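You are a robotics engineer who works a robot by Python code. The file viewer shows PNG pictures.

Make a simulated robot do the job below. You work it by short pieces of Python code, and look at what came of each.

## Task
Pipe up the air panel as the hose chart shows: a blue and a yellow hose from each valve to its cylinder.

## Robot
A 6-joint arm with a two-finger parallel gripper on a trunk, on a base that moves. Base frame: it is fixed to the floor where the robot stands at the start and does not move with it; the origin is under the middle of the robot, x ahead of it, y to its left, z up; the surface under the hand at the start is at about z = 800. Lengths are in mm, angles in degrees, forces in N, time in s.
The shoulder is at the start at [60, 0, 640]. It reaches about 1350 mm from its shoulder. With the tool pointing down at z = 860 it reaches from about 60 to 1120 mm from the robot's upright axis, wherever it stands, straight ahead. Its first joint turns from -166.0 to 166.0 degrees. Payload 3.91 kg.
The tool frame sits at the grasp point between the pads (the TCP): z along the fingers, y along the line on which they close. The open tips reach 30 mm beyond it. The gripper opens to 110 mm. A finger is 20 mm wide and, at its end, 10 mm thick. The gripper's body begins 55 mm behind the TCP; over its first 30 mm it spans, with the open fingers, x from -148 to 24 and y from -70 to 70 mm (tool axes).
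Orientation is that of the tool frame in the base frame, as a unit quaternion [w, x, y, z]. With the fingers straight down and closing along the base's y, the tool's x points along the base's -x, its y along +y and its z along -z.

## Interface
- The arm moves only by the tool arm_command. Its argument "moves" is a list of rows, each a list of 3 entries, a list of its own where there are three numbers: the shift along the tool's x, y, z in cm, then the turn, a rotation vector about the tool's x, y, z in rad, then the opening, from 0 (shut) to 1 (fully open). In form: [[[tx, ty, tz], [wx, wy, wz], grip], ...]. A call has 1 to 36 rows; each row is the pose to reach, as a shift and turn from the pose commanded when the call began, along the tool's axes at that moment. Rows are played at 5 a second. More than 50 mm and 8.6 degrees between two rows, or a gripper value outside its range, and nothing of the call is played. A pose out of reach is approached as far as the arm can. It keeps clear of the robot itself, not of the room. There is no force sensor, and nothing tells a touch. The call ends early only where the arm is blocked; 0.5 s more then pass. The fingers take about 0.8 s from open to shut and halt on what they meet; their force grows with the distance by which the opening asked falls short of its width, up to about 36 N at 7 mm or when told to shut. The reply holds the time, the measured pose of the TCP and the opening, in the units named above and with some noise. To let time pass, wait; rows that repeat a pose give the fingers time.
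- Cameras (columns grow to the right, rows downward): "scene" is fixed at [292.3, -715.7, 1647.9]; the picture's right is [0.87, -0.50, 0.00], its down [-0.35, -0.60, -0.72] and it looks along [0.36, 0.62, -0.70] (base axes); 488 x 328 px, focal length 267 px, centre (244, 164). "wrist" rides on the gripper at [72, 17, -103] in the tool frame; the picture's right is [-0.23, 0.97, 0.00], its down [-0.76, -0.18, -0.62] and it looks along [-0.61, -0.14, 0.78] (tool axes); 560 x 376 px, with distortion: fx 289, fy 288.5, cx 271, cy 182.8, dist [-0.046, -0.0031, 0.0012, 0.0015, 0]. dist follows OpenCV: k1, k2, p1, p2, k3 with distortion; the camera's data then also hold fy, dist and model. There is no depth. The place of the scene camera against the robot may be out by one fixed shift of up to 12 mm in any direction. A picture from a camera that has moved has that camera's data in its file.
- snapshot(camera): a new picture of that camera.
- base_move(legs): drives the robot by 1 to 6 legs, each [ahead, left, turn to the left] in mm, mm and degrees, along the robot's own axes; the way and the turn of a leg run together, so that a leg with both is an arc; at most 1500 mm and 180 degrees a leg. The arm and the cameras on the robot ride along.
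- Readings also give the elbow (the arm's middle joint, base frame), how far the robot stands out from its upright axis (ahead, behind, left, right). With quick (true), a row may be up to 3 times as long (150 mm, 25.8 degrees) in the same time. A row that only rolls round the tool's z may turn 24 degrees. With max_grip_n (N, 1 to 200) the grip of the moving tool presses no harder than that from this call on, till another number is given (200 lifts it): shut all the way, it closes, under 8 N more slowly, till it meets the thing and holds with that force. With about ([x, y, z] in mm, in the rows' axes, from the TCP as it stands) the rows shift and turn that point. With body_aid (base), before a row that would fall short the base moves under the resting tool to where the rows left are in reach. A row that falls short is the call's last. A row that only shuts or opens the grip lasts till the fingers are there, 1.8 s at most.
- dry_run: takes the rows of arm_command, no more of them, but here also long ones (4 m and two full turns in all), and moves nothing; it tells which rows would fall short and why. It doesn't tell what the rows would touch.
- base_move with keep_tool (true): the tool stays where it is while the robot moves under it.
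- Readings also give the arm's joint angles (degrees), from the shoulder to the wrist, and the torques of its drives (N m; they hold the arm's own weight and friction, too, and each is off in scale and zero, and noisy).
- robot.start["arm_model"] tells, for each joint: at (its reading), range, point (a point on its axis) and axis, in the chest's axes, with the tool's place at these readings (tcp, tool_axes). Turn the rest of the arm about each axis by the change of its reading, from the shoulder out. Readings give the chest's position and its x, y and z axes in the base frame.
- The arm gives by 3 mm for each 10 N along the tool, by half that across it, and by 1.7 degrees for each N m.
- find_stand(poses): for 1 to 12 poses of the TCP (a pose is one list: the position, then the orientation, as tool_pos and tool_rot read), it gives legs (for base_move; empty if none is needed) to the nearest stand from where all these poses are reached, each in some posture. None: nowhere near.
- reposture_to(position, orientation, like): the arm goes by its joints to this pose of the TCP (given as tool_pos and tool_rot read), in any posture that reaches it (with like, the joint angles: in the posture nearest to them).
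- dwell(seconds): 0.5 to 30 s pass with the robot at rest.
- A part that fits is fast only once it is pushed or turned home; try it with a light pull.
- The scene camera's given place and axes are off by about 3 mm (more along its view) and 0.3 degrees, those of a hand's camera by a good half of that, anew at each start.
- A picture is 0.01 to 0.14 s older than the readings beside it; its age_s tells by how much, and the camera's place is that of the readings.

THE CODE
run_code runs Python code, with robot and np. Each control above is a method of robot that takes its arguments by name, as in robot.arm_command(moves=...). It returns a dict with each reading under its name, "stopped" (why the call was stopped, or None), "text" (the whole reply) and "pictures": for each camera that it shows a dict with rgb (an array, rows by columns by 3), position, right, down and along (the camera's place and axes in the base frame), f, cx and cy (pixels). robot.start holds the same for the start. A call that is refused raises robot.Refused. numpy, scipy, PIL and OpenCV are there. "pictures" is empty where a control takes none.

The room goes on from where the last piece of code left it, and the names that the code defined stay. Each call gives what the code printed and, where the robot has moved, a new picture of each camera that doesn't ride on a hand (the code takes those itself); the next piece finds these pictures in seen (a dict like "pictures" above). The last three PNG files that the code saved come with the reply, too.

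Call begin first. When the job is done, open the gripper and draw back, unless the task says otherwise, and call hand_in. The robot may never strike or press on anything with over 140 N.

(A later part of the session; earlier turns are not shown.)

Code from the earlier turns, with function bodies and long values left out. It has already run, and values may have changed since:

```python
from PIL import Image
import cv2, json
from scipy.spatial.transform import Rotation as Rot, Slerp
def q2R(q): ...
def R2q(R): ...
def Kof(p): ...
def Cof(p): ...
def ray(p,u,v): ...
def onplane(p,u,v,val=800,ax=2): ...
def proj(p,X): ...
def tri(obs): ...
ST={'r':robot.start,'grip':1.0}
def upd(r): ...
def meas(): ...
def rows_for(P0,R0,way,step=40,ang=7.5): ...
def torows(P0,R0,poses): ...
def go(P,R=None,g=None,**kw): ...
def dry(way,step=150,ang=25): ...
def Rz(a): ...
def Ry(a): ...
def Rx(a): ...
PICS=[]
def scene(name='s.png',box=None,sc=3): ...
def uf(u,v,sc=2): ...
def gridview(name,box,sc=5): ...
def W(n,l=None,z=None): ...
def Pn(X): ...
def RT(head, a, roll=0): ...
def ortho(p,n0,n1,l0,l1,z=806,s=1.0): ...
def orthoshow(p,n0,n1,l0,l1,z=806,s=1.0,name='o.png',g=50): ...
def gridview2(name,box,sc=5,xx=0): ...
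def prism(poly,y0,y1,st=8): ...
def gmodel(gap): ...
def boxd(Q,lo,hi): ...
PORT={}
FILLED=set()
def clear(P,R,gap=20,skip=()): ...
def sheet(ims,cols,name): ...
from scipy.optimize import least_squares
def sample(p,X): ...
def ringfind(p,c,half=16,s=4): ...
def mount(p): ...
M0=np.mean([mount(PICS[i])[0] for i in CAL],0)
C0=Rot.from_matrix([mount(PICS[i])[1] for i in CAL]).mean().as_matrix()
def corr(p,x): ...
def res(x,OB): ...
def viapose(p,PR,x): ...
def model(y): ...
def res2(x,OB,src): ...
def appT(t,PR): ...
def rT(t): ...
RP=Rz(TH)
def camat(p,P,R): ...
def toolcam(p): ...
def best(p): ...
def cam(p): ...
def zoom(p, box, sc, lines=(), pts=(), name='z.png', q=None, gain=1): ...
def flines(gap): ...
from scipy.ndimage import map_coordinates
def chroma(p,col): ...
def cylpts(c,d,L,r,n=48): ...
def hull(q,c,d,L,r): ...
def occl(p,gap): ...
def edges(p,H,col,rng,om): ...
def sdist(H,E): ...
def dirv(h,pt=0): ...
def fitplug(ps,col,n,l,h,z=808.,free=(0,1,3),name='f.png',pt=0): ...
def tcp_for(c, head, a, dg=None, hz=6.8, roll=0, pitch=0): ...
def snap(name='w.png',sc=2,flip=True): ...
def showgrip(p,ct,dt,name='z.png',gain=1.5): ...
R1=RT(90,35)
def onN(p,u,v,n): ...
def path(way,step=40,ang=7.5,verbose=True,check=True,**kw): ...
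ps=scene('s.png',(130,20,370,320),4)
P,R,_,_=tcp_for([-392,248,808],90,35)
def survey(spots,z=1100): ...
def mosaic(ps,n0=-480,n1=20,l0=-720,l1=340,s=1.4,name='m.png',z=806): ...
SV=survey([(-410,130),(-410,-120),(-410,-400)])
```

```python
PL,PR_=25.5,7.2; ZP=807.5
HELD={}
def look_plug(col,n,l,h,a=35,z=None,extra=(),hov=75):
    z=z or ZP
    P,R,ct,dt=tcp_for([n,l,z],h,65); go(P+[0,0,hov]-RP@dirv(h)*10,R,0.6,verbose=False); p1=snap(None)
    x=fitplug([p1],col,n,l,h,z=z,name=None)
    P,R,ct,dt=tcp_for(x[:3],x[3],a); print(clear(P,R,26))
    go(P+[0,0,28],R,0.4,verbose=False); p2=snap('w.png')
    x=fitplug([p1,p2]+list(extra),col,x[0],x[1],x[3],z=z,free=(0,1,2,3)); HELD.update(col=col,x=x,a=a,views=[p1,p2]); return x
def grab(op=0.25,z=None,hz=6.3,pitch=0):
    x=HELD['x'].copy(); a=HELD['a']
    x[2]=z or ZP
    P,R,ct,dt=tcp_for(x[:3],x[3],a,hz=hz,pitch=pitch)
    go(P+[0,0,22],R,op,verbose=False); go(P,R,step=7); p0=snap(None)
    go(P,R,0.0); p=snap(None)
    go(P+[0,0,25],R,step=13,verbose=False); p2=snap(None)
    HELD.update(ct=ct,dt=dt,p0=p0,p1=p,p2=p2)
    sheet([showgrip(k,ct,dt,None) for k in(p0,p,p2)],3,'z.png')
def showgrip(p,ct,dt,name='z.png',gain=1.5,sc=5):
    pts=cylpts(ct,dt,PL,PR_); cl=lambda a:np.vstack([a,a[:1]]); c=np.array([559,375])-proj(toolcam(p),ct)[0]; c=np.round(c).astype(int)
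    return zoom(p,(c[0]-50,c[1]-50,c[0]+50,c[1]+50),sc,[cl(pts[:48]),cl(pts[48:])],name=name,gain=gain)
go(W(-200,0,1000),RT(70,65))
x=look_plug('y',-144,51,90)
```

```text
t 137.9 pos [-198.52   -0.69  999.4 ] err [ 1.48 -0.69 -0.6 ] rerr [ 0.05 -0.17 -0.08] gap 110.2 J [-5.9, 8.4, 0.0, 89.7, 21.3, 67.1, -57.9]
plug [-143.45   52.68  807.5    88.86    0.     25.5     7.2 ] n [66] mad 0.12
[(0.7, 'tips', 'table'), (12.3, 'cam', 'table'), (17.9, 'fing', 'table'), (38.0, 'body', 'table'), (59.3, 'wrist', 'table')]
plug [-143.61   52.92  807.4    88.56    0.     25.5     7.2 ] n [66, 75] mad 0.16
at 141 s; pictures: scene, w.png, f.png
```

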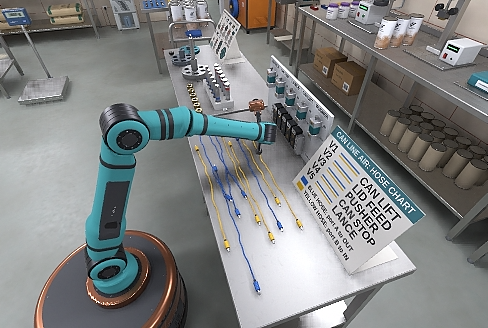

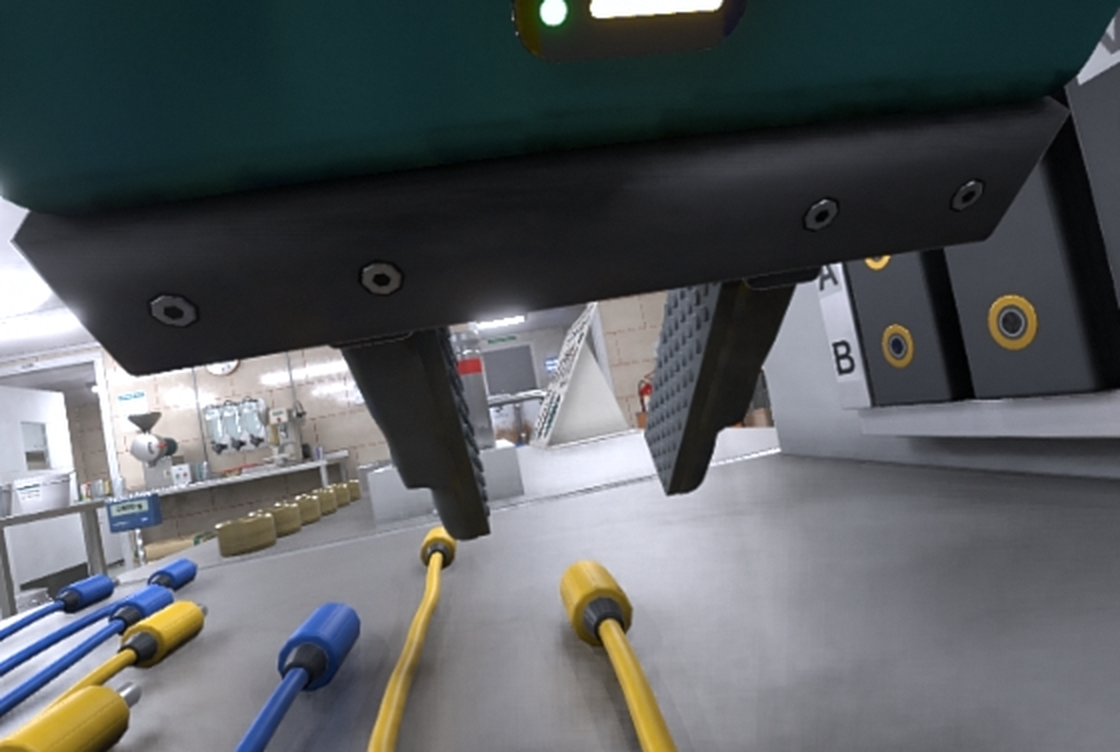

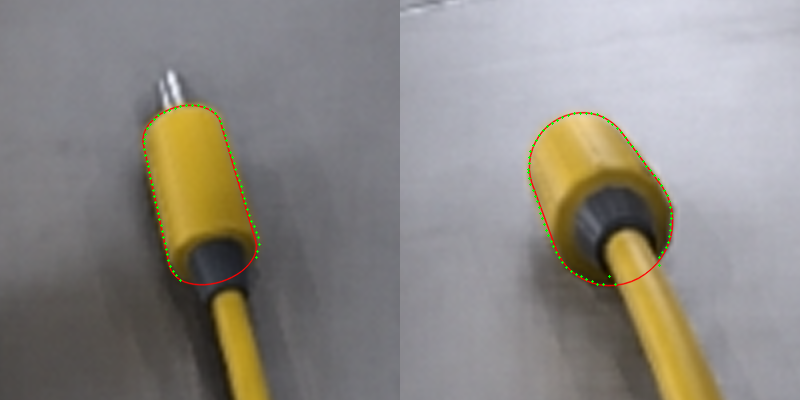

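```python
grab()
```

```text
t 142.7 pos [-143.95   31.47  827.3 ] err [ 0.18 -0.45  0.7 ] rerr [0.01 0.06 0.18] gap 27.8 J [0.0, 20.1, 0.0, 99.8, 63.3, 62.9, -109.1]
t 143.3 pos [-144.04   31.86  827.2 ] err [ 0.1  -0.06  0.6 ] rerr [0.01 0.06 0.18] gap 13.4 J [-0.1, 20.1, 0.0, 99.8, 63.3, 62.9, -109.1]
at 144 s; pictures: scene, z.png
```

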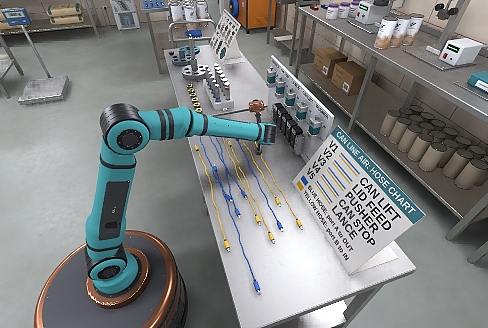

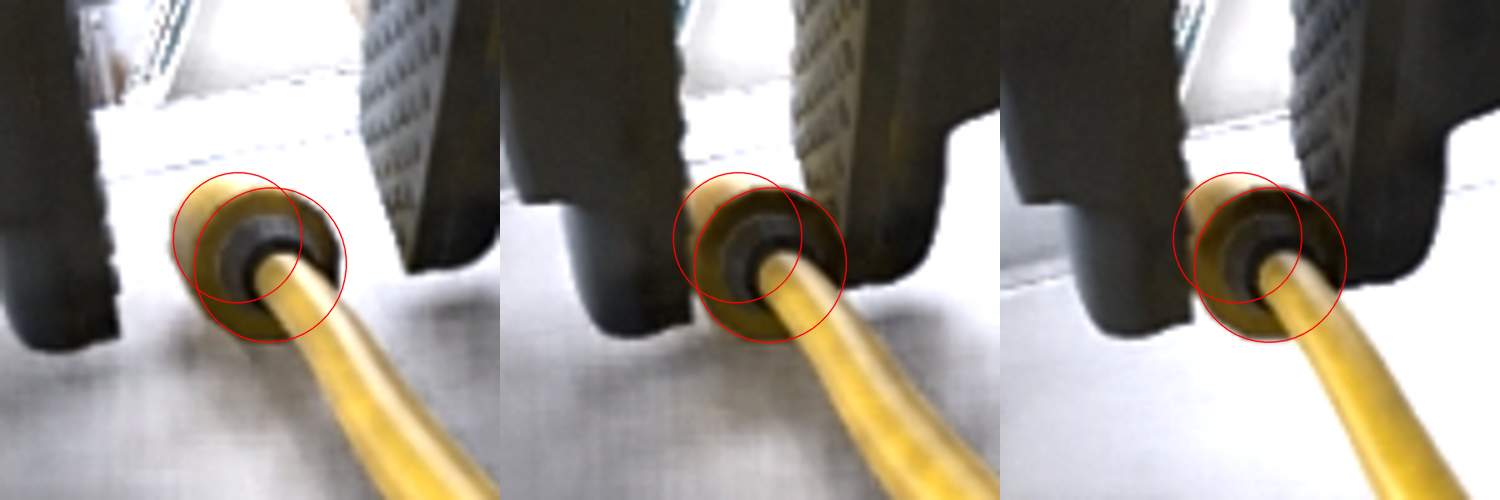

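```python
def hold_pose(c,head=0,roll=0,pitch=0):
    R=RT(head,HELD['a']+pitch,roll); return W(c)-R@HELD['ct'],R
def carry(pts,step=25,ang=6,minc=8):
    way=[hold_pose(p[:3],*p[3:]) for p in pts]
    cs=[clear(P,R,14)[0] for P,R,_ in rows_for(*ST['cmd'],[(a,b,0) for a,b in way],20,6)]
    if min(cs)[0]<minc: raise RuntimeError(str(min(cs)))
    return path(way,step=step,ang=ang)
def pnp(p,thr=0.9,verbose=True):
    P0,R0=best(p); q=camat(p,P0,R0); om=occl(p,p['gap']); ob=[]
    for k,c in PORT.items():
        if k in FILLED: continue
        f=ringfind(q,c)
        if f and f[0]>thr:
            t=np.linspace(0,6.28,12); uv=np.round(proj(q,W(c+np.stack([0*t,9*np.cos(t),9*np.sin(t)],1)))).astype(int)
            if uv.min()<0 or uv[:,0].max()>559 or uv[:,1].max()>375 or om[uv[:,1],uv[:,0]].any(): continue
            ob.append((k,f[2]))
    def pose(v): return P0+v[:3],Rot.from_rotvec(np.radians(v[3:])).as_matrix()@R0
    def rr(v):
        q=camat(p,*pose(v)); return np.concatenate([(proj(q,W(PORT[k]))[0]-uv)/0.25 for k,uv in ob]+[v[:3]/0.7,v[3:]/0.1])
    so=least_squares(rr,np.zeros(6),loss='soft_l1',f_scale=2); P,R=pose(so.x)
    c=Pn(P+R@HELD['ct']); d=(R@HELD['dt'])@RP
    if verbose: print('pnp',[k for k,_ in ob],so.x,'rms',round(float(np.sqrt(np.mean(so.fun[:-6]**2))*.25),2) if ob else None,'plug',c,'dir deg',np.degrees(d[1:]))
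    return c,d,len(ob)
carry([(-144,45,880,90),(-135,-20,910,55),(-100,-104,885,10),(-62,-104,858,0)])
p=snap(); pnp(p); ps=scene('s.png',(170,70,370,300),4)
```

```text
t 148.6 pos [ -83.61 -104.91  877.8 ] err [-0.6  -0.91  0.7 ] rerr [ 0.09 -0.24  0.15] gap 13.4 J [-4.7, 10.0, 0.0, 108.2, -62.3, 15.6, 71.3]
pnp ['V2A', 'V2B', 'V3A', 'V3B', 'V4A', 'V4B'] [-0.2   0.2  -0.06  0.02 -0.01  0.01] rms 0.04 plug [ -62.36 -104.19  859.07] dir deg [-0.06  0.19]
at 149 s; pictures: scene, w.png, s.png
```

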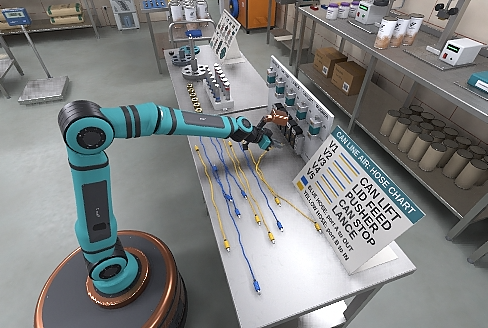

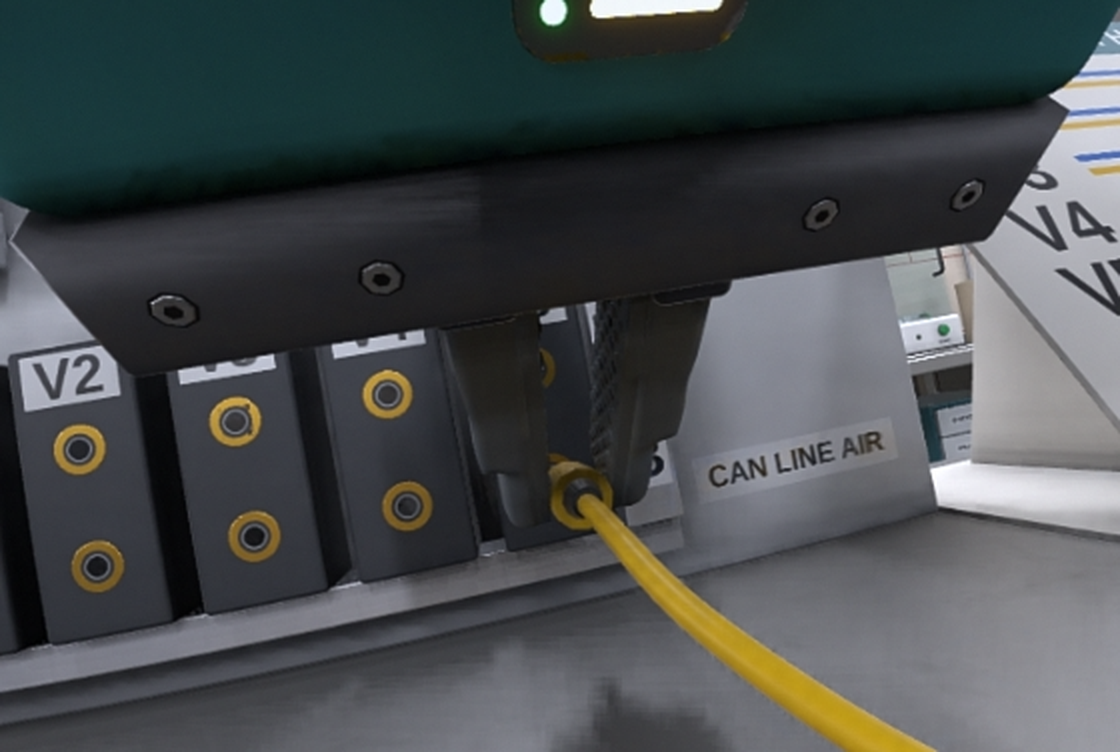

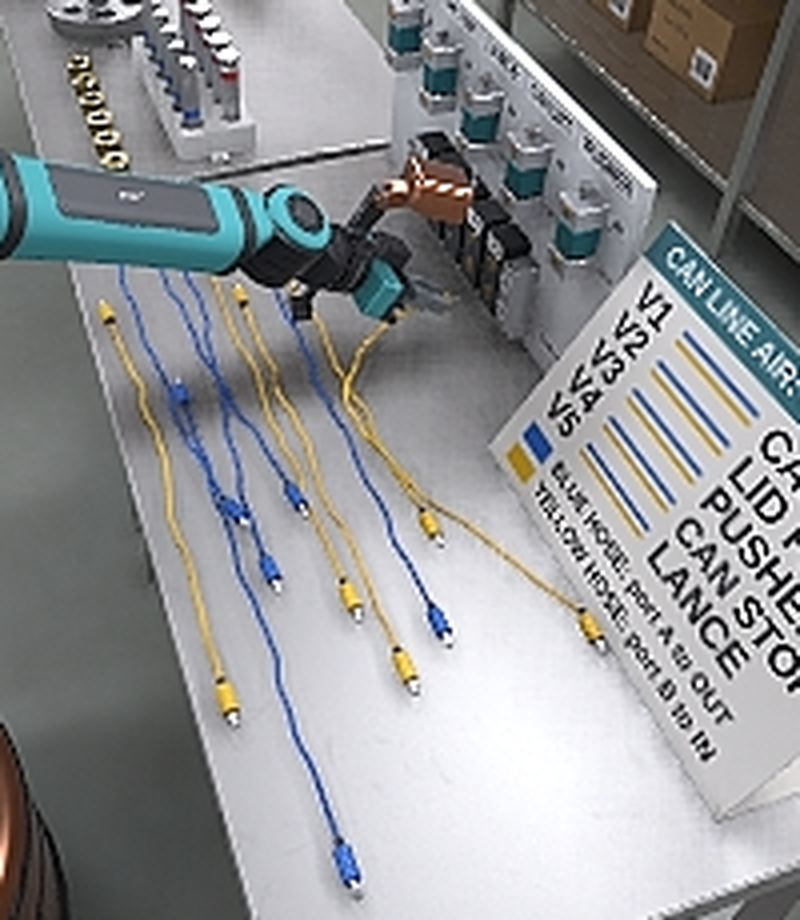

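```python
def plugcmd(): 
    P,R=ST['cmd']; return Pn(P+R@HELD['ct'])
def nudge(dv,step=4,**kw): return go(ST['cmd'][0]+RP@np.array(dv,float),step=step,verbose=False,**kw)
def aim(port,n=-33,it=2):
    T=PORT[port]
    for i in range(it):
        p=snap(None); c,d,k=pnp(p)
        nudge([n-c[0],T[1]-c[1],T[2]-c[2]],step=10)
    p=snap(None); c,d,k=pnp(p); return c,p
c,p=aim('V5B'); off=plugcmd()-c; print(off); ims=[showgrip(p,HELD['ct'],HELD['dt'],None,sc=3)]
for n in(-28,-25,-22,-19,-16,-13):
    nudge([n-(plugcmd()-off)[0],0,0]); p=snap(None); c,d,k=pnp(p,verbose=False); print(n,c,np.degrees(d[1:]),ST['r']['joint torques'],ST['r']['finger_gap']); ims.append(showgrip(p,HELD['ct'],HELD['dt'],None,sc=3))
    if n-c[0]>2.5: break
sheet(ims,4,'z.png')
```

```text
pnp ['V2A', 'V2B', 'V3A', 'V3B', 'V4A', 'V4B'] [-0.11  0.26 -0.55  0.02  0.01  0.01] rms 0.03 plug [ -62.2  -104.08  858.35] dir deg [-0.05  0.15]
pnp ['V3A', 'V3B', 'V4A', 'V4B'] [-0.17  0.18  0.07  0.   -0.    0.01] rms 0.02 plug [ -32.34 -104.81  857.73] dir deg [-0.    0.06]
pnp ['V2B', 'V3A', 'V3B', 'V4A', 'V4B'] [ 0.16 -0.27  0.45  0.01 -0.01 -0.02] rms 0.02 plug [ -33.19 -102.7   858.29] dir deg [-0.03  0.08]
[-0.27 -0.41 -0.51]
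-28 [ -28.01 -102.84  858.49] [-0.05  0.02] [0.43, -43.26, 0.65, -16.68, -0.34, -0.64, -0.16] 13.4
-25 [ -25.28 -103.31  857.8 ] [-0.06  0.03] [0.82, -43.54, -0.09, -17.24, -0.33, -0.74, -0.18] 13.4
-22 [ -23.12 -103.85  858.17] [-0.07 -0.05] [-0.1, -43.83, 0.68, -18.24, -0.47, -0.98, -0.11] 13.4
-19 [ -19.9  -103.89  858.16] [-0.06 -0.01] [0.44, -43.17, 0.76, -18.31, -0.46, -1.14, -0.19] 13.4
-16 [ -18.03 -103.75  858.15] [-0.12 -0.1 ] [0.79, -41.95, 0.47, -19.14, -0.94, -1.5, 0.01] 13.4
-13 [ -17.22 -103.89  858.34] [-0.18 -0.34] [1.06, -40.54, 0.06, -20.42, -0.78, -1.68, -0.13] 13.4
at 154 s; pictures: scene, z.png
```

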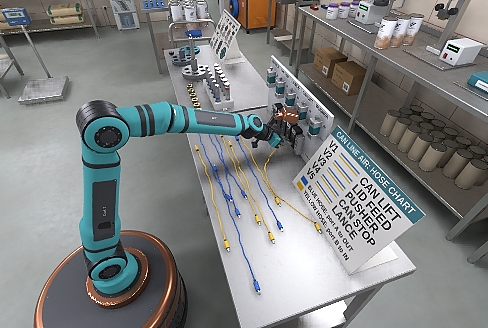

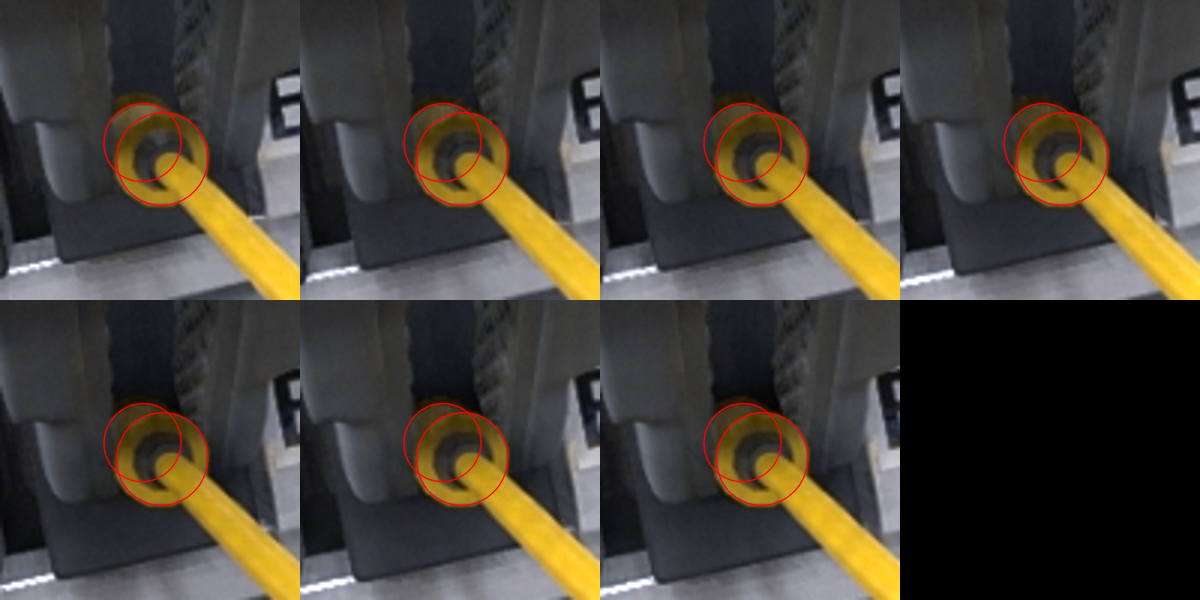

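```python
def best(p):
    if 'avg' in p: return p['avg']
    a,b=p['cmd'],p['tool']; Rp=Cof(p)@C0.T; Pp=p['position']-Rp@M0
    if np.linalg.norm(a[0]-b[0])>2.5 or p.get('loaded'): return (b[0]+Pp)/2,Rot.from_matrix([b[1],Rp]).mean().as_matrix()
    return (a[0]+b[0]+Pp)/3,Rot.from_matrix([a[1],b[1],Rp]).mean().as_matrix()
ims=[]
for n in(-11.5,-10,-8.5,-7):
    nudge([n-(plugcmd()-off)[0],0,0]); p=snap(None); p['loaded']=1; c,d,k=pnp(p,verbose=False); print(n,c,np.degrees(d[1:]),ST['r']['joint torques'],ST['r']['finger_gap']); ims.append(showgrip(p,HELD['ct'],HELD['dt'],None,sc=4,gain=2.5))
    if n-c[0]>6.5: break
sheet(ims,4,'z.png')
```

```text
-11.5 [ -14.38 -103.9   858.27] [-0.17 -0.21] [0.54, -40.5, 0.22, -19.17, -0.58, -1.28, -0.24] 13.4
-10 [ -13.03 -103.87  858.1 ] [-0.22  0.14] [0.34, -43.03, 0.63, -20.77, 1.39, -0.89, -1.68] 13.4
-8.5 [ -12.35 -103.92  858.25] [0.02 0.5 ] [2.28, -43.99, 0.19, -23.51, 5.71, -0.32, -4.64] 13.4
-7 [ -11.54 -104.03  859.73] [0.11 0.75] [3.32, -41.03, 0.4, -20.34, -1.55, -0.66, 0.81] 13.5
at 156 s; pictures: scene, z.png
```

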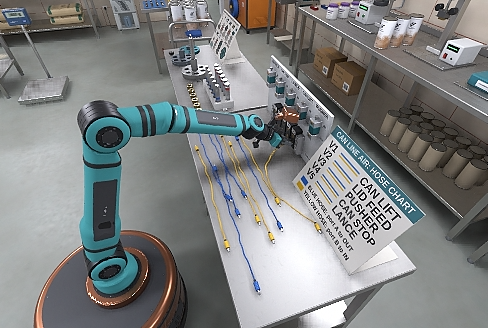

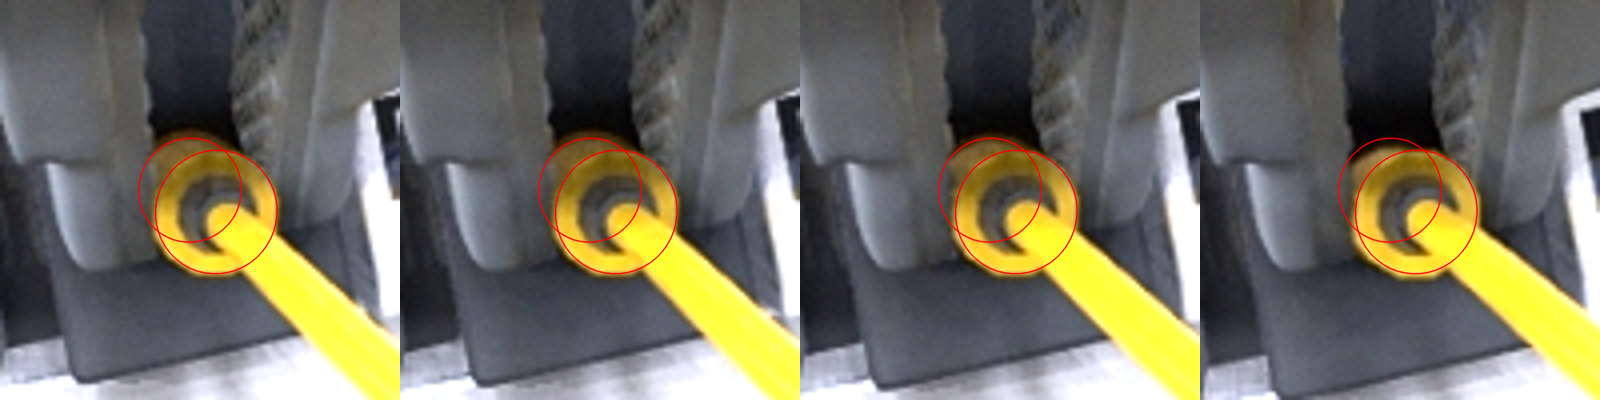

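```python
ims=[]
for n in(-11,-13,-14.5,-16):
    nudge([n-(plugcmd()-off)[0],0,0]); p=snap(None); p['loaded']=1; c,d,k=pnp(p,verbose=False); print(n,c,np.degrees(d[1:]),ST['r']['joint torques'],ST['r']['finger_gap']); ims.append(showgrip(p,HELD['ct'],HELD['dt'],None,sc=4,gain=2.5))
sheet(ims,4,'z.png'); ps=scene('s.png',(250,85,330,165),10)
```

```text
-11 [  -9.91 -104.01  860.61] [0.14 0.98] [1.02, -41.34, 0.31, -13.84, -5.26, -1.55, 3.09] 13.4
-13 [ -10.38 -104.02  860.34] [0.08 0.96] [0.24, -42.99, 0.2, -14.62, -1.77, -1.01, 1.29] 13.5
-14.5 [ -10.49 -104.01  860.17] [0.05 0.94] [-1.78, -42.61, 0.24, -12.68, 0.7, 0.57, -0.62] 13.5
-16 [ -12.58 -104.02  860.02] [-0.03  0.87] [-1.19, -43.08, 0.63, -12.66, -0.01, 0.51, -0.19] 13.5
at 158 s; pictures: scene, z.png, s.png
```

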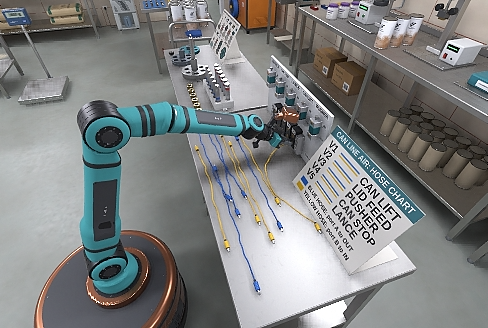

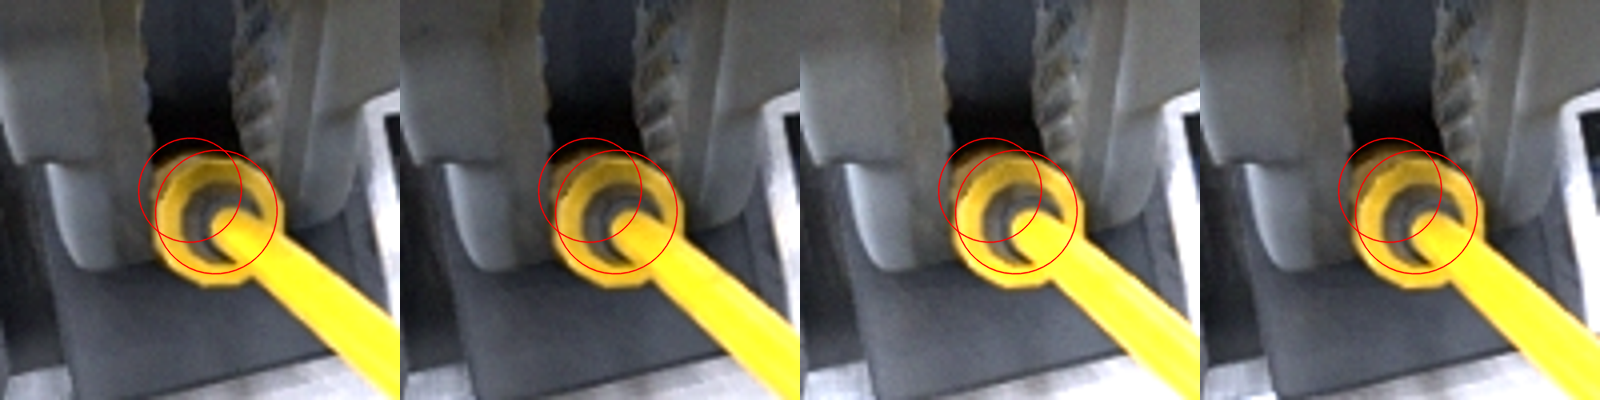

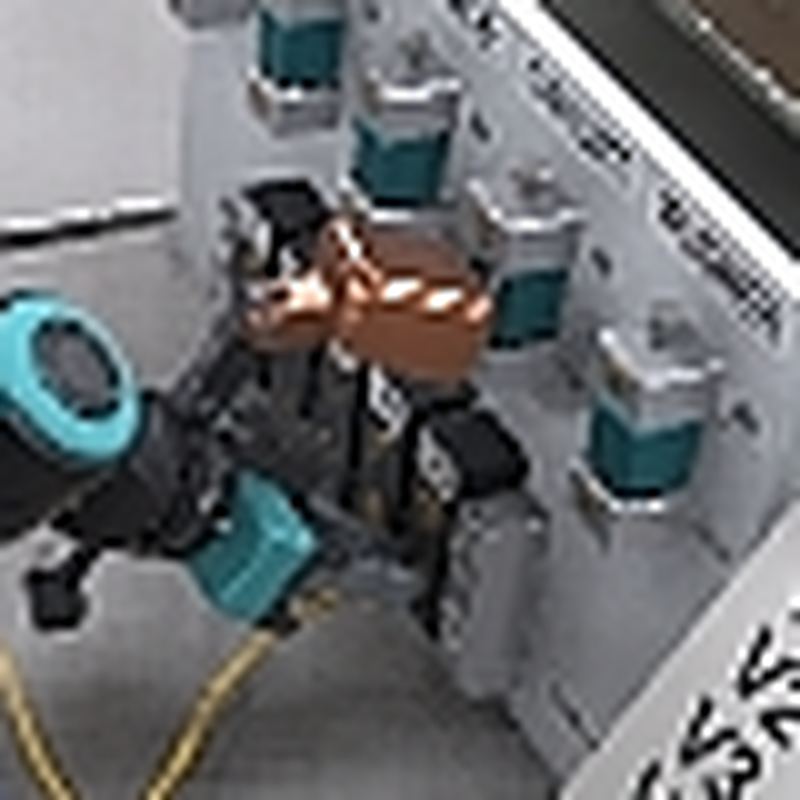

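```python
nudge([4,0,1.0]); nudge([0,0,0],g=0.27); nudge([-35,0,25],step=12); p=snap('w.png')
go(W(-110,-50,920),RT(-35,50),0.8); pq=snap('w2.png')
x=fitplug([p,pq],'y',-13,-104,0,z=858,free=(0,1,2,3,4))
```

```text
t 162.1 pos [-110.97  -49.82  920.4 ] err [-0.97  0.18  0.4 ] rerr [-0.   -0.08 -0.04] gap 88.2 J [-13.7, 14.6, 0.0, 92.9, -41.6, 57.8, 79.1]
plug [ -15.13 -103.54  859.49    2.79    1.67   25.5     7.2 ] n [61, 53] mad 0.28
at 162 s; pictures: scene, w.png, w2.png, f.png
```

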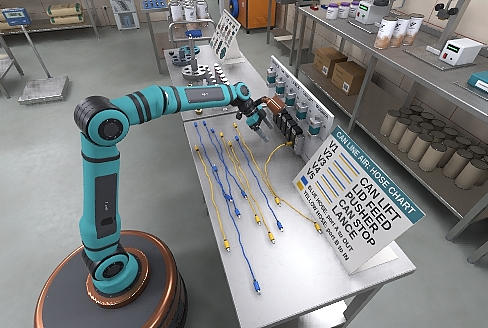

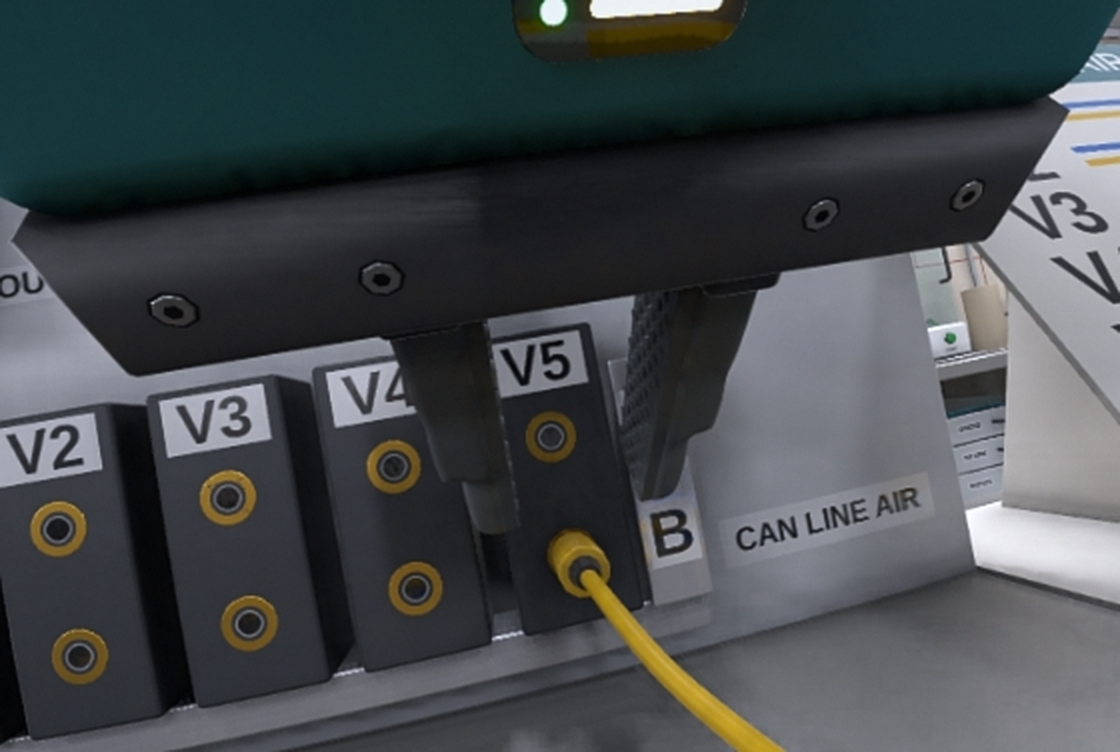

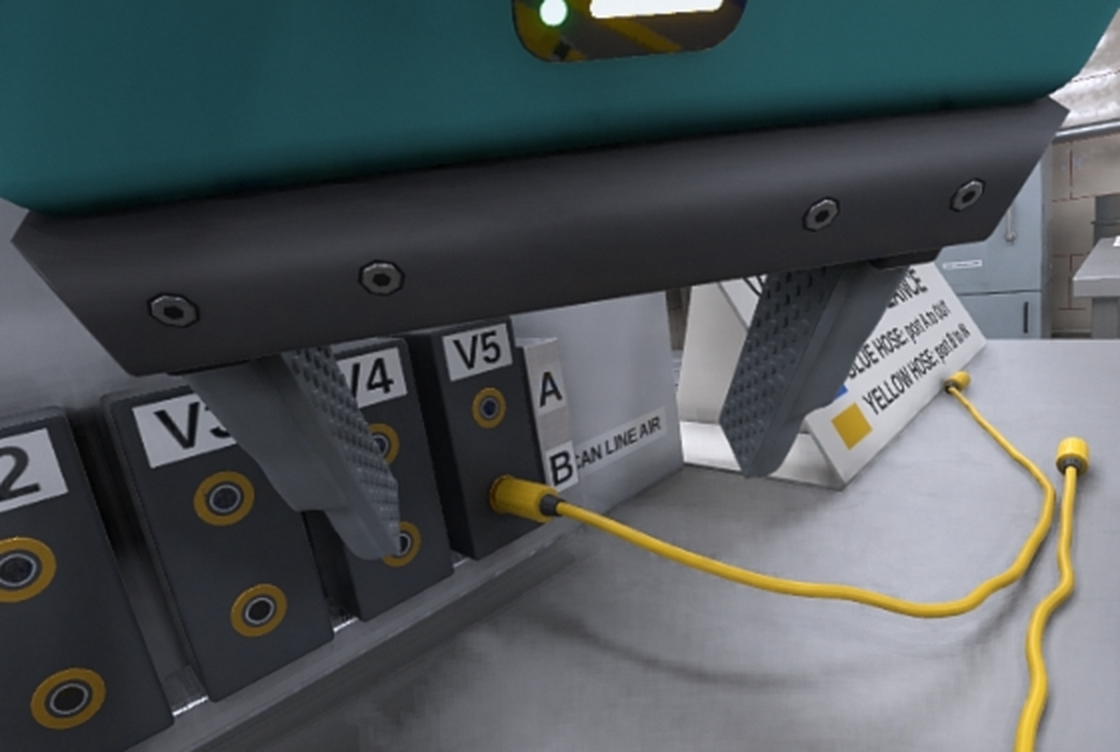

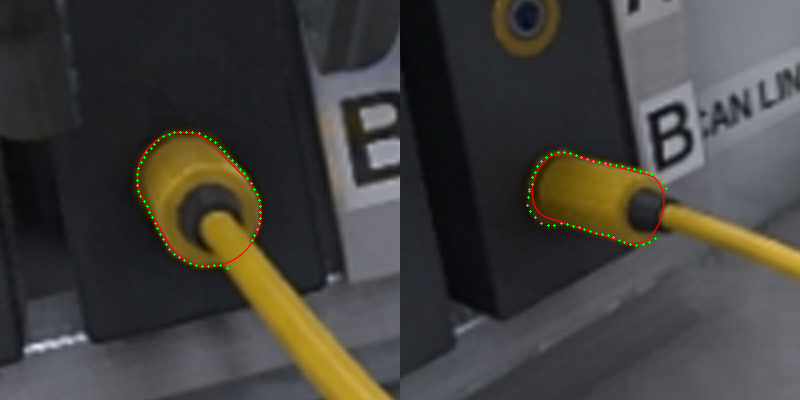

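```python
FILLED.add('V5B')
P,R=W(-90,-125,905),RT(-90,45); print(clear(P,R,30))
path([(W(-130,-90,930),RT(-70,45),0.2),(P,R,0.2)]); p=snap('w.png')
def camp(p):
    P0,R0=best(p); return camat(p,P0,R0)
def showport(p,k,name='z.png',sc=8,gain=2,n=-13):
    q=camp(p); c=PORT[k]; pts=cylpts(W(c+[n,0,0]),RP[:,0],26,7.2); cl=lambda a:np.vstack([a,a[:1]]); u=np.round(np.array([559,375])-proj(q,W(c+[n,0,0]))[0]).astype(int)
    box=(u[0]-55,u[1]-40,u[0]+55,u[1]+40)
    a=zoom(p,box,sc,[cl(pts[:48]),cl(pts[48:])],name=None,gain=gain,q=q); b=zoom(p,box,sc,name=None,gain=gain)
    if name: sheet([a,b],2,name)
    return a,b
showport(p,'V5B');
```

```text
[(25.0, 'wrist', 'cLA'), (28.0, 'body', 'valves'), (28.0, 'body', 'cCL'), (30.6, 'body', 'cLA'), (37.4, 'wrist', 'rLA')]
t 164.3 pos [ -90.63 -126.05  905.  ] err [-0.63 -1.05  0.  ] rerr [-0.23 -0.24 -0.05] gap 21.8 J [-9.6, 26.3, 0.0, 78.7, -41.4, 93.7, 116.1]
at 164 s; pictures: scene, w.png, z.png
```

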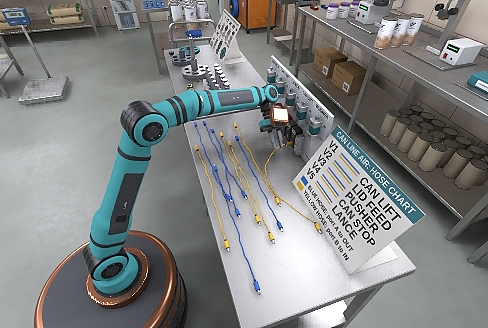

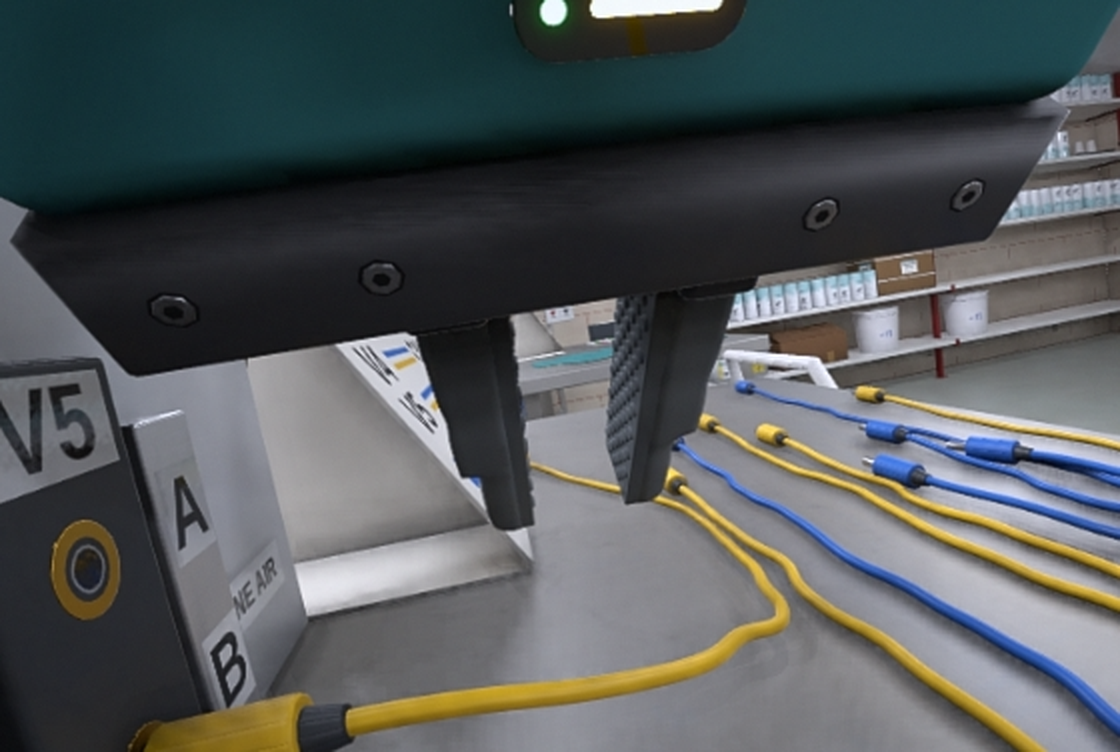

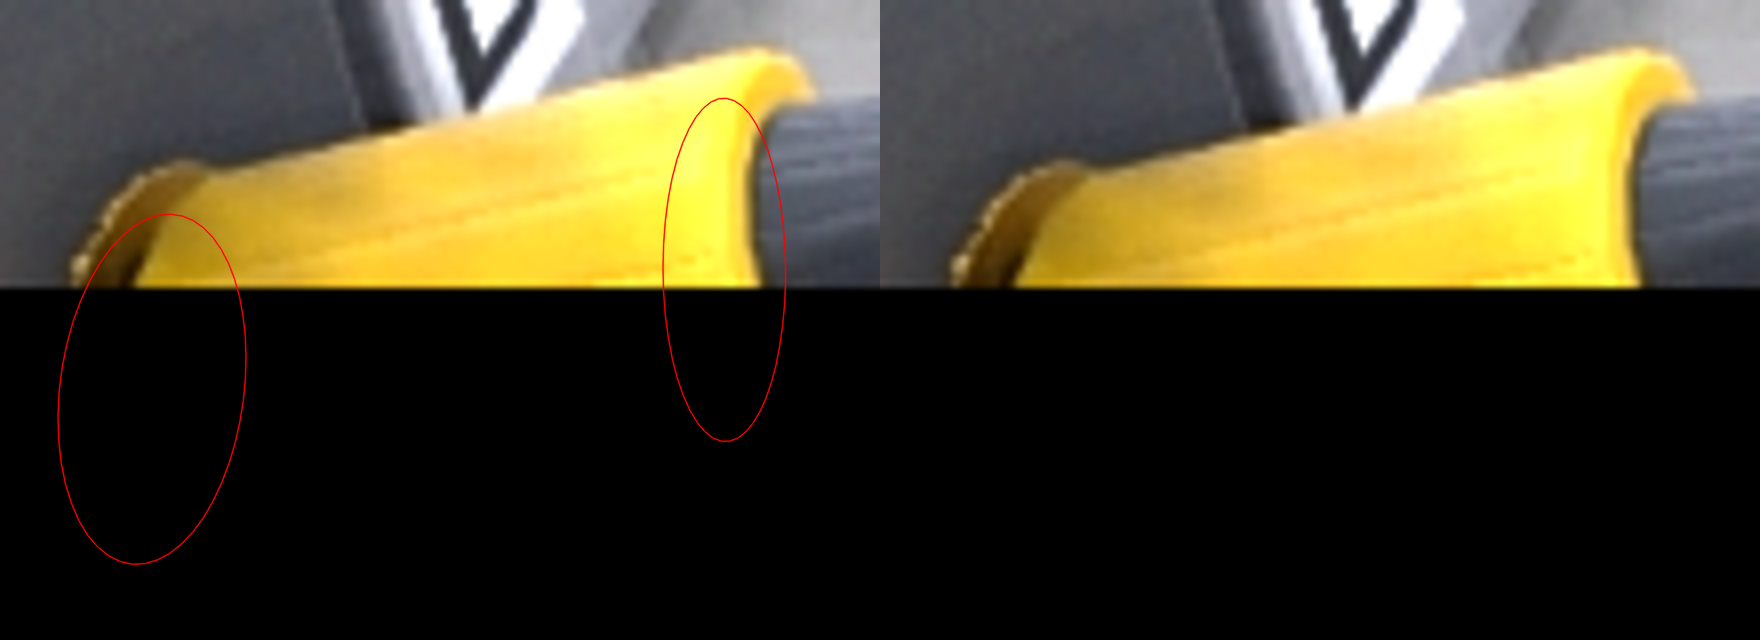

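```python
P,R=W(-90,-70,890),RT(-90,50); print(clear(P,R,30))
go(P,R); p=snap('w.png'); pnp(p)
showport(p,'V5B');
```

```text
[(27.8, 'tips', 'V5B'), (28.0, 'body', 'cLA'), (28.0, 'body', 'valves'), (30.3, 'wrist', 'cCS'), (33.5, 'wrist', 'cLA')]
t 165.2 pos [-88.67 -69.38 889.7 ] err [ 1.33  0.62 -0.3 ] rerr [ 0.01 -0.46 -0.08] gap 21.8 J [-12.2, 28.1, 0.0, 76.1, -36.3, 93.8, 117.8]
pnp ['V4A', 'V4B', 'V5A'] [ 0.14  0.29 -0.29 -0.05  0.01  0.02] rms 0.1 plug [-88.97 -84.57 865.88] dir deg [-55.44 -14.48]
at 165 s; pictures: scene, w.png, z.png
```

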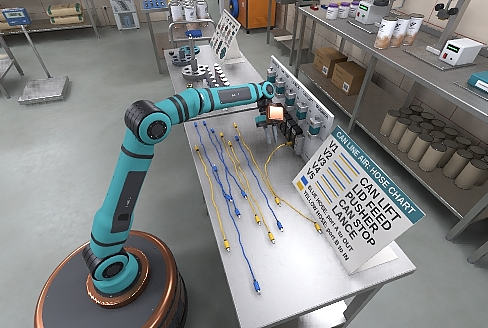

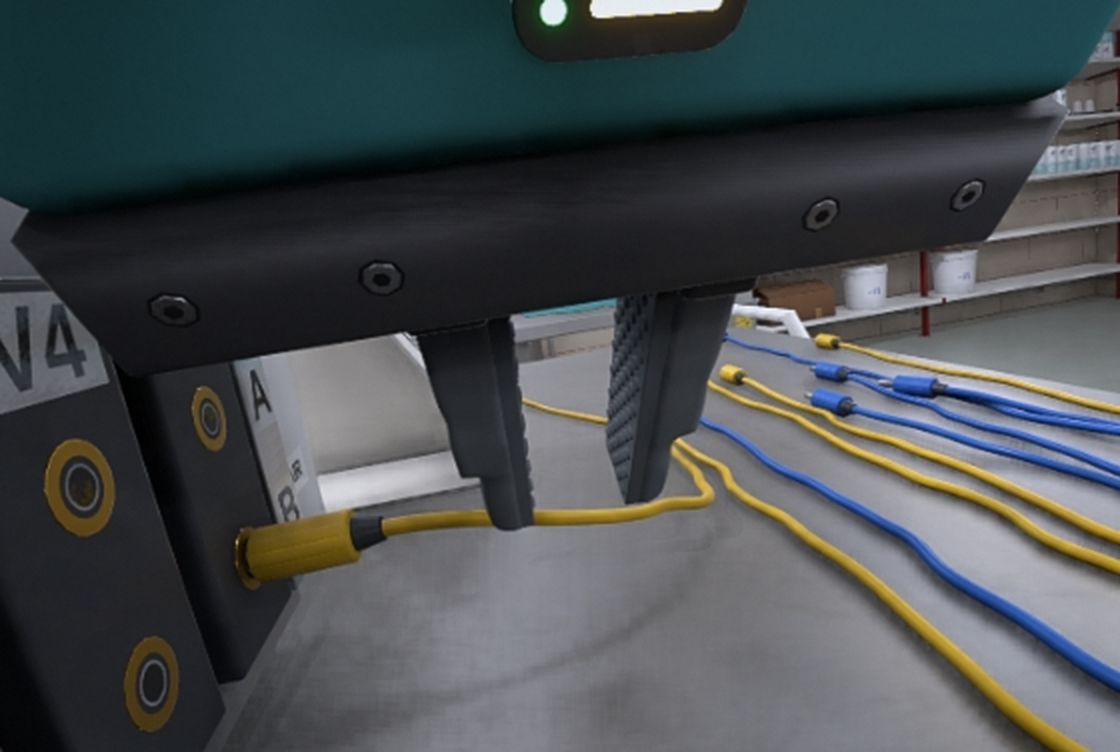

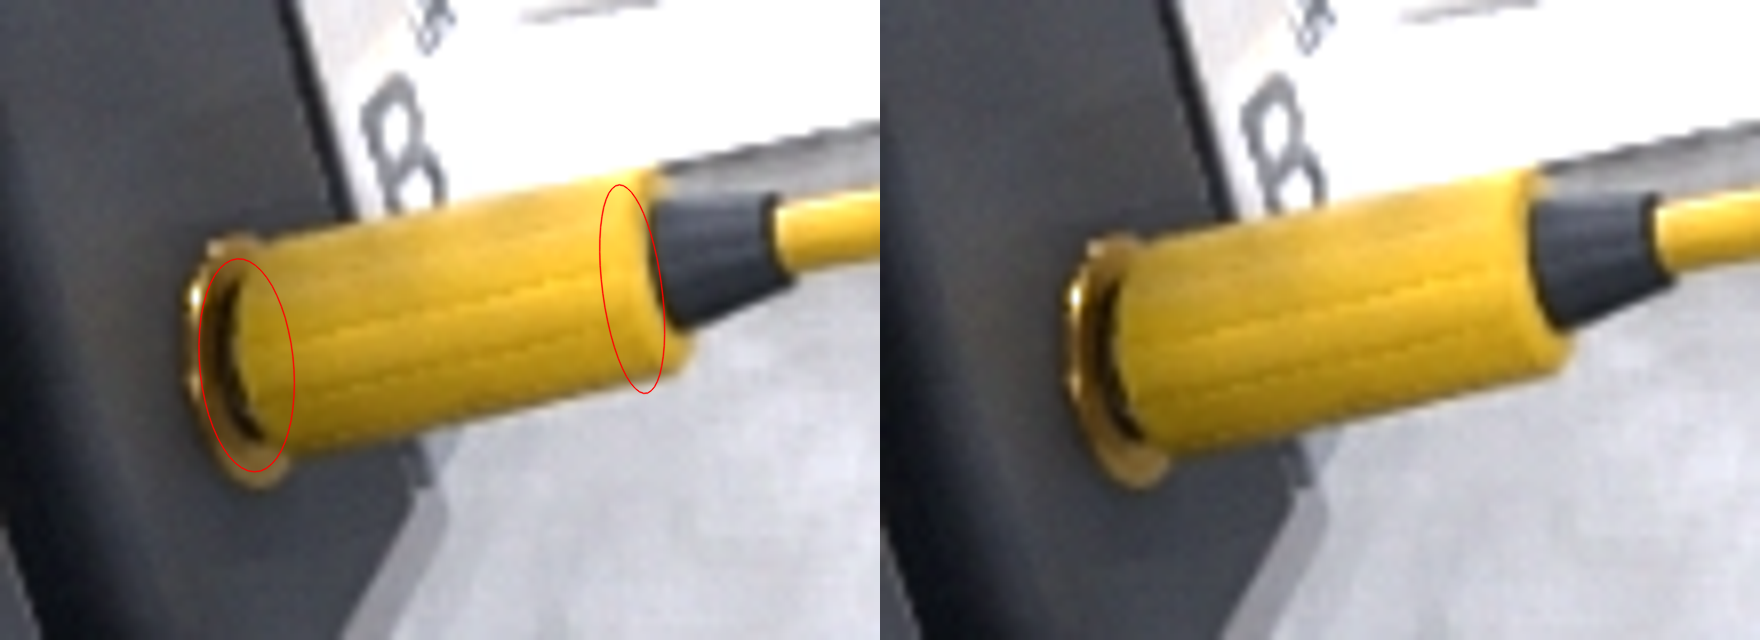

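```python
N=len(PICS)
def rearwarp(pa_,pb_,ct,dt):
    # shift of the plug's rear face between two pictures: (axial, lateral, vertical) in mm
    q=toolcam(pa_); ey=np.array([0,1.,0]); ez=np.cross(dt,ey); ez*=-np.sign(ez[0])
    g=np.arange(-8,8.01,.25); Y,Z=np.meshgrid(g,g); m=(np.hypot(Y,Z)<8)&~((Y<2)&(Z<2)&(np.abs(Y-Z*1.2)<5.5)); Y=Y[m];Z=Z[m]
    X=ct-dt*PL/2+Y[:,None]*ey+Z[:,None]*ez
    col=HELD['col']; A_=cv2.GaussianBlur(chroma(pa_,col),(0,0),.7); B_=cv2.GaussianBlur(chroma(pb_,col),(0,0),.7)
    sm=lambda I,X:map_coordinates(I,proj(q,X).T[::-1],order=3)
    a=sm(A_,X)
    def rr(v):
        b=sm(B_,X+v[0]*dt+v[1]*ez); return b*v[2]-a
    so=least_squares(rr,[0,0,1.],diff_step=None,loss='soft_l1',f_scale=8); return so.x,np.std(so.fun)
ids=[i for i in range(N-25,N)]
ref=[i for i in ids if PICS[i]['gap']<14 and abs(Pn(PICS[i]['cmd'][0]+PICS[i]['cmd'][1]@HELD['ct'])[0]+28)<1.5][0]
FILLED.discard('V5B')
for i in range(ref,N-4):
    p=PICS[i]; c,d,k=pnp(p,verbose=False); s,e=rearwarp(PICS[ref],p,HELD['ct'],HELD['dt'])
    print(i,'cmd',round(Pn(p['cmd'][0]+p['cmd'][1]@HELD['ct'])[0]-off[0],1),'hand',c,'slip',s[:2],round(e,1),'plug n,z',round(c[0]+s[0],2),round(c[2]+s[1],2))
FILLED.add('V5B')
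```

```text
43 cmd -28.0 hand [ -28.01 -102.84  858.49] slip [0. 0.] 0.0 plug n,z -28.01 858.49
44 cmd -25.0 hand [ -25.28 -103.31  857.8 ] slip [-0.01 -0.  ] 1.4 plug n,z -25.29 857.8
45 cmd -22.0 hand [ -23.12 -103.85  858.17] slip [-0.   -0.01] 1.8 plug n,z -23.12 858.16
46 cmd -19.0 hand [ -19.9  -103.89  858.16] slip [-0.01 -0.01] 2.1 plug n,z -19.91 858.15
47 cmd -16.0 hand [ -18.03 -103.75  858.15] slip [-0.01 -0.01] 2.0 plug n,z -18.04 858.13
48 cmd -13.0 hand [ -17.22 -103.89  858.34] slip [-0. -0.] 1.7 plug n,z -17.22 858.34
49 cmd -11.5 hand [ -14.38 -103.9   858.27] slip [-0.02 -0.01] 2.0 plug n,z -14.41 858.26
50 cmd -10.0 hand [ -13.03 -103.87  858.1 ] slip [-0. -0.] 2.4 plug n,z -13.03 858.1
51 cmd -8.5 hand [ -12.35 -103.92  858.25] slip [-0.07 -0.01] 2.3 plug n,z -12.42 858.24
52 cmd -7.0 hand [ -11.54 -104.03  859.73] slip [-0.29 -0.15] 5.4 plug n,z -11.83 859.58
53 cmd -11.0 hand [  -9.91 -104.01  860.61] slip [-1.03 -0.98] 8.6 plug n,z -10.94 859.63
54 cmd -13.0 hand [ -10.38 -104.02  860.34] slip [-1.63 -0.97] 7.7 plug n,z -12.02 859.37
55 cmd -14.5 hand [ -10.49 -104.01  860.17] slip [-0.96 -1.04] 8.5 plug n,z -11.45 859.13
56 cmd -16.0 hand [ -12.58 -104.02  860.02] slip [-1.82 -1.05] 8.3 plug n,z -14.4 858.97
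at 165 s; pictures: none, as the robot has not moved
```

```python
FILLED.discard('V5B')
path([(W(-130,-70,930),RT(-50,45),0.27),(*hold_pose([-50,-104,880],0,-20),0.27)],verbose=False)
go(*hold_pose([-28,-104,865],0,-20),step=12); p=snap(None); c,d,k=pnp(p)
print(clear(*hold_pose([-12,-104,858.5],0,-20),14))
nudge([-15.3-c[0],-104-c[1],858.5-c[2]],step=6); p=snap('w.png'); c,d,k=pnp(p)
showgrip(p,HELD['ct'],HELD['dt'],gain=2);
```

```text
t 169.6 pos [-49.45 -98.7  883.8 ] err [-0.44 -1.24  0.85] rerr [-0.05  0.18  0.19] gap 29.9 J [-7.5, 14.2, 0.0, 102.6, -70.7, 29.1, 63.6]
pnp ['V3B', 'V4B', 'V5A'] [ 0.08 -0.04 -0.56 -0.01  0.01 -0.  ] rms 0.03 plug [ -28.16 -104.79  865.31] dir deg [-0.06 -0.08]
[(2.7, 'tips', 'valves'), (4.6, 'copper', 'cLA'), (13.8, 'copper', 'cCL'), (27.3, 'fing', 'valves'), (36.7, 'tips', 'panel')]
pnp ['V3B', 'V4B'] [ 0.17 -0.05 -0.26 -0.02  0.01 -0.01] rms 0.04 plug [ -14.41 -103.55  858.24] dir deg [-0.07 -0.07]
at 171 s; pictures: scene, w.png, z.png
```

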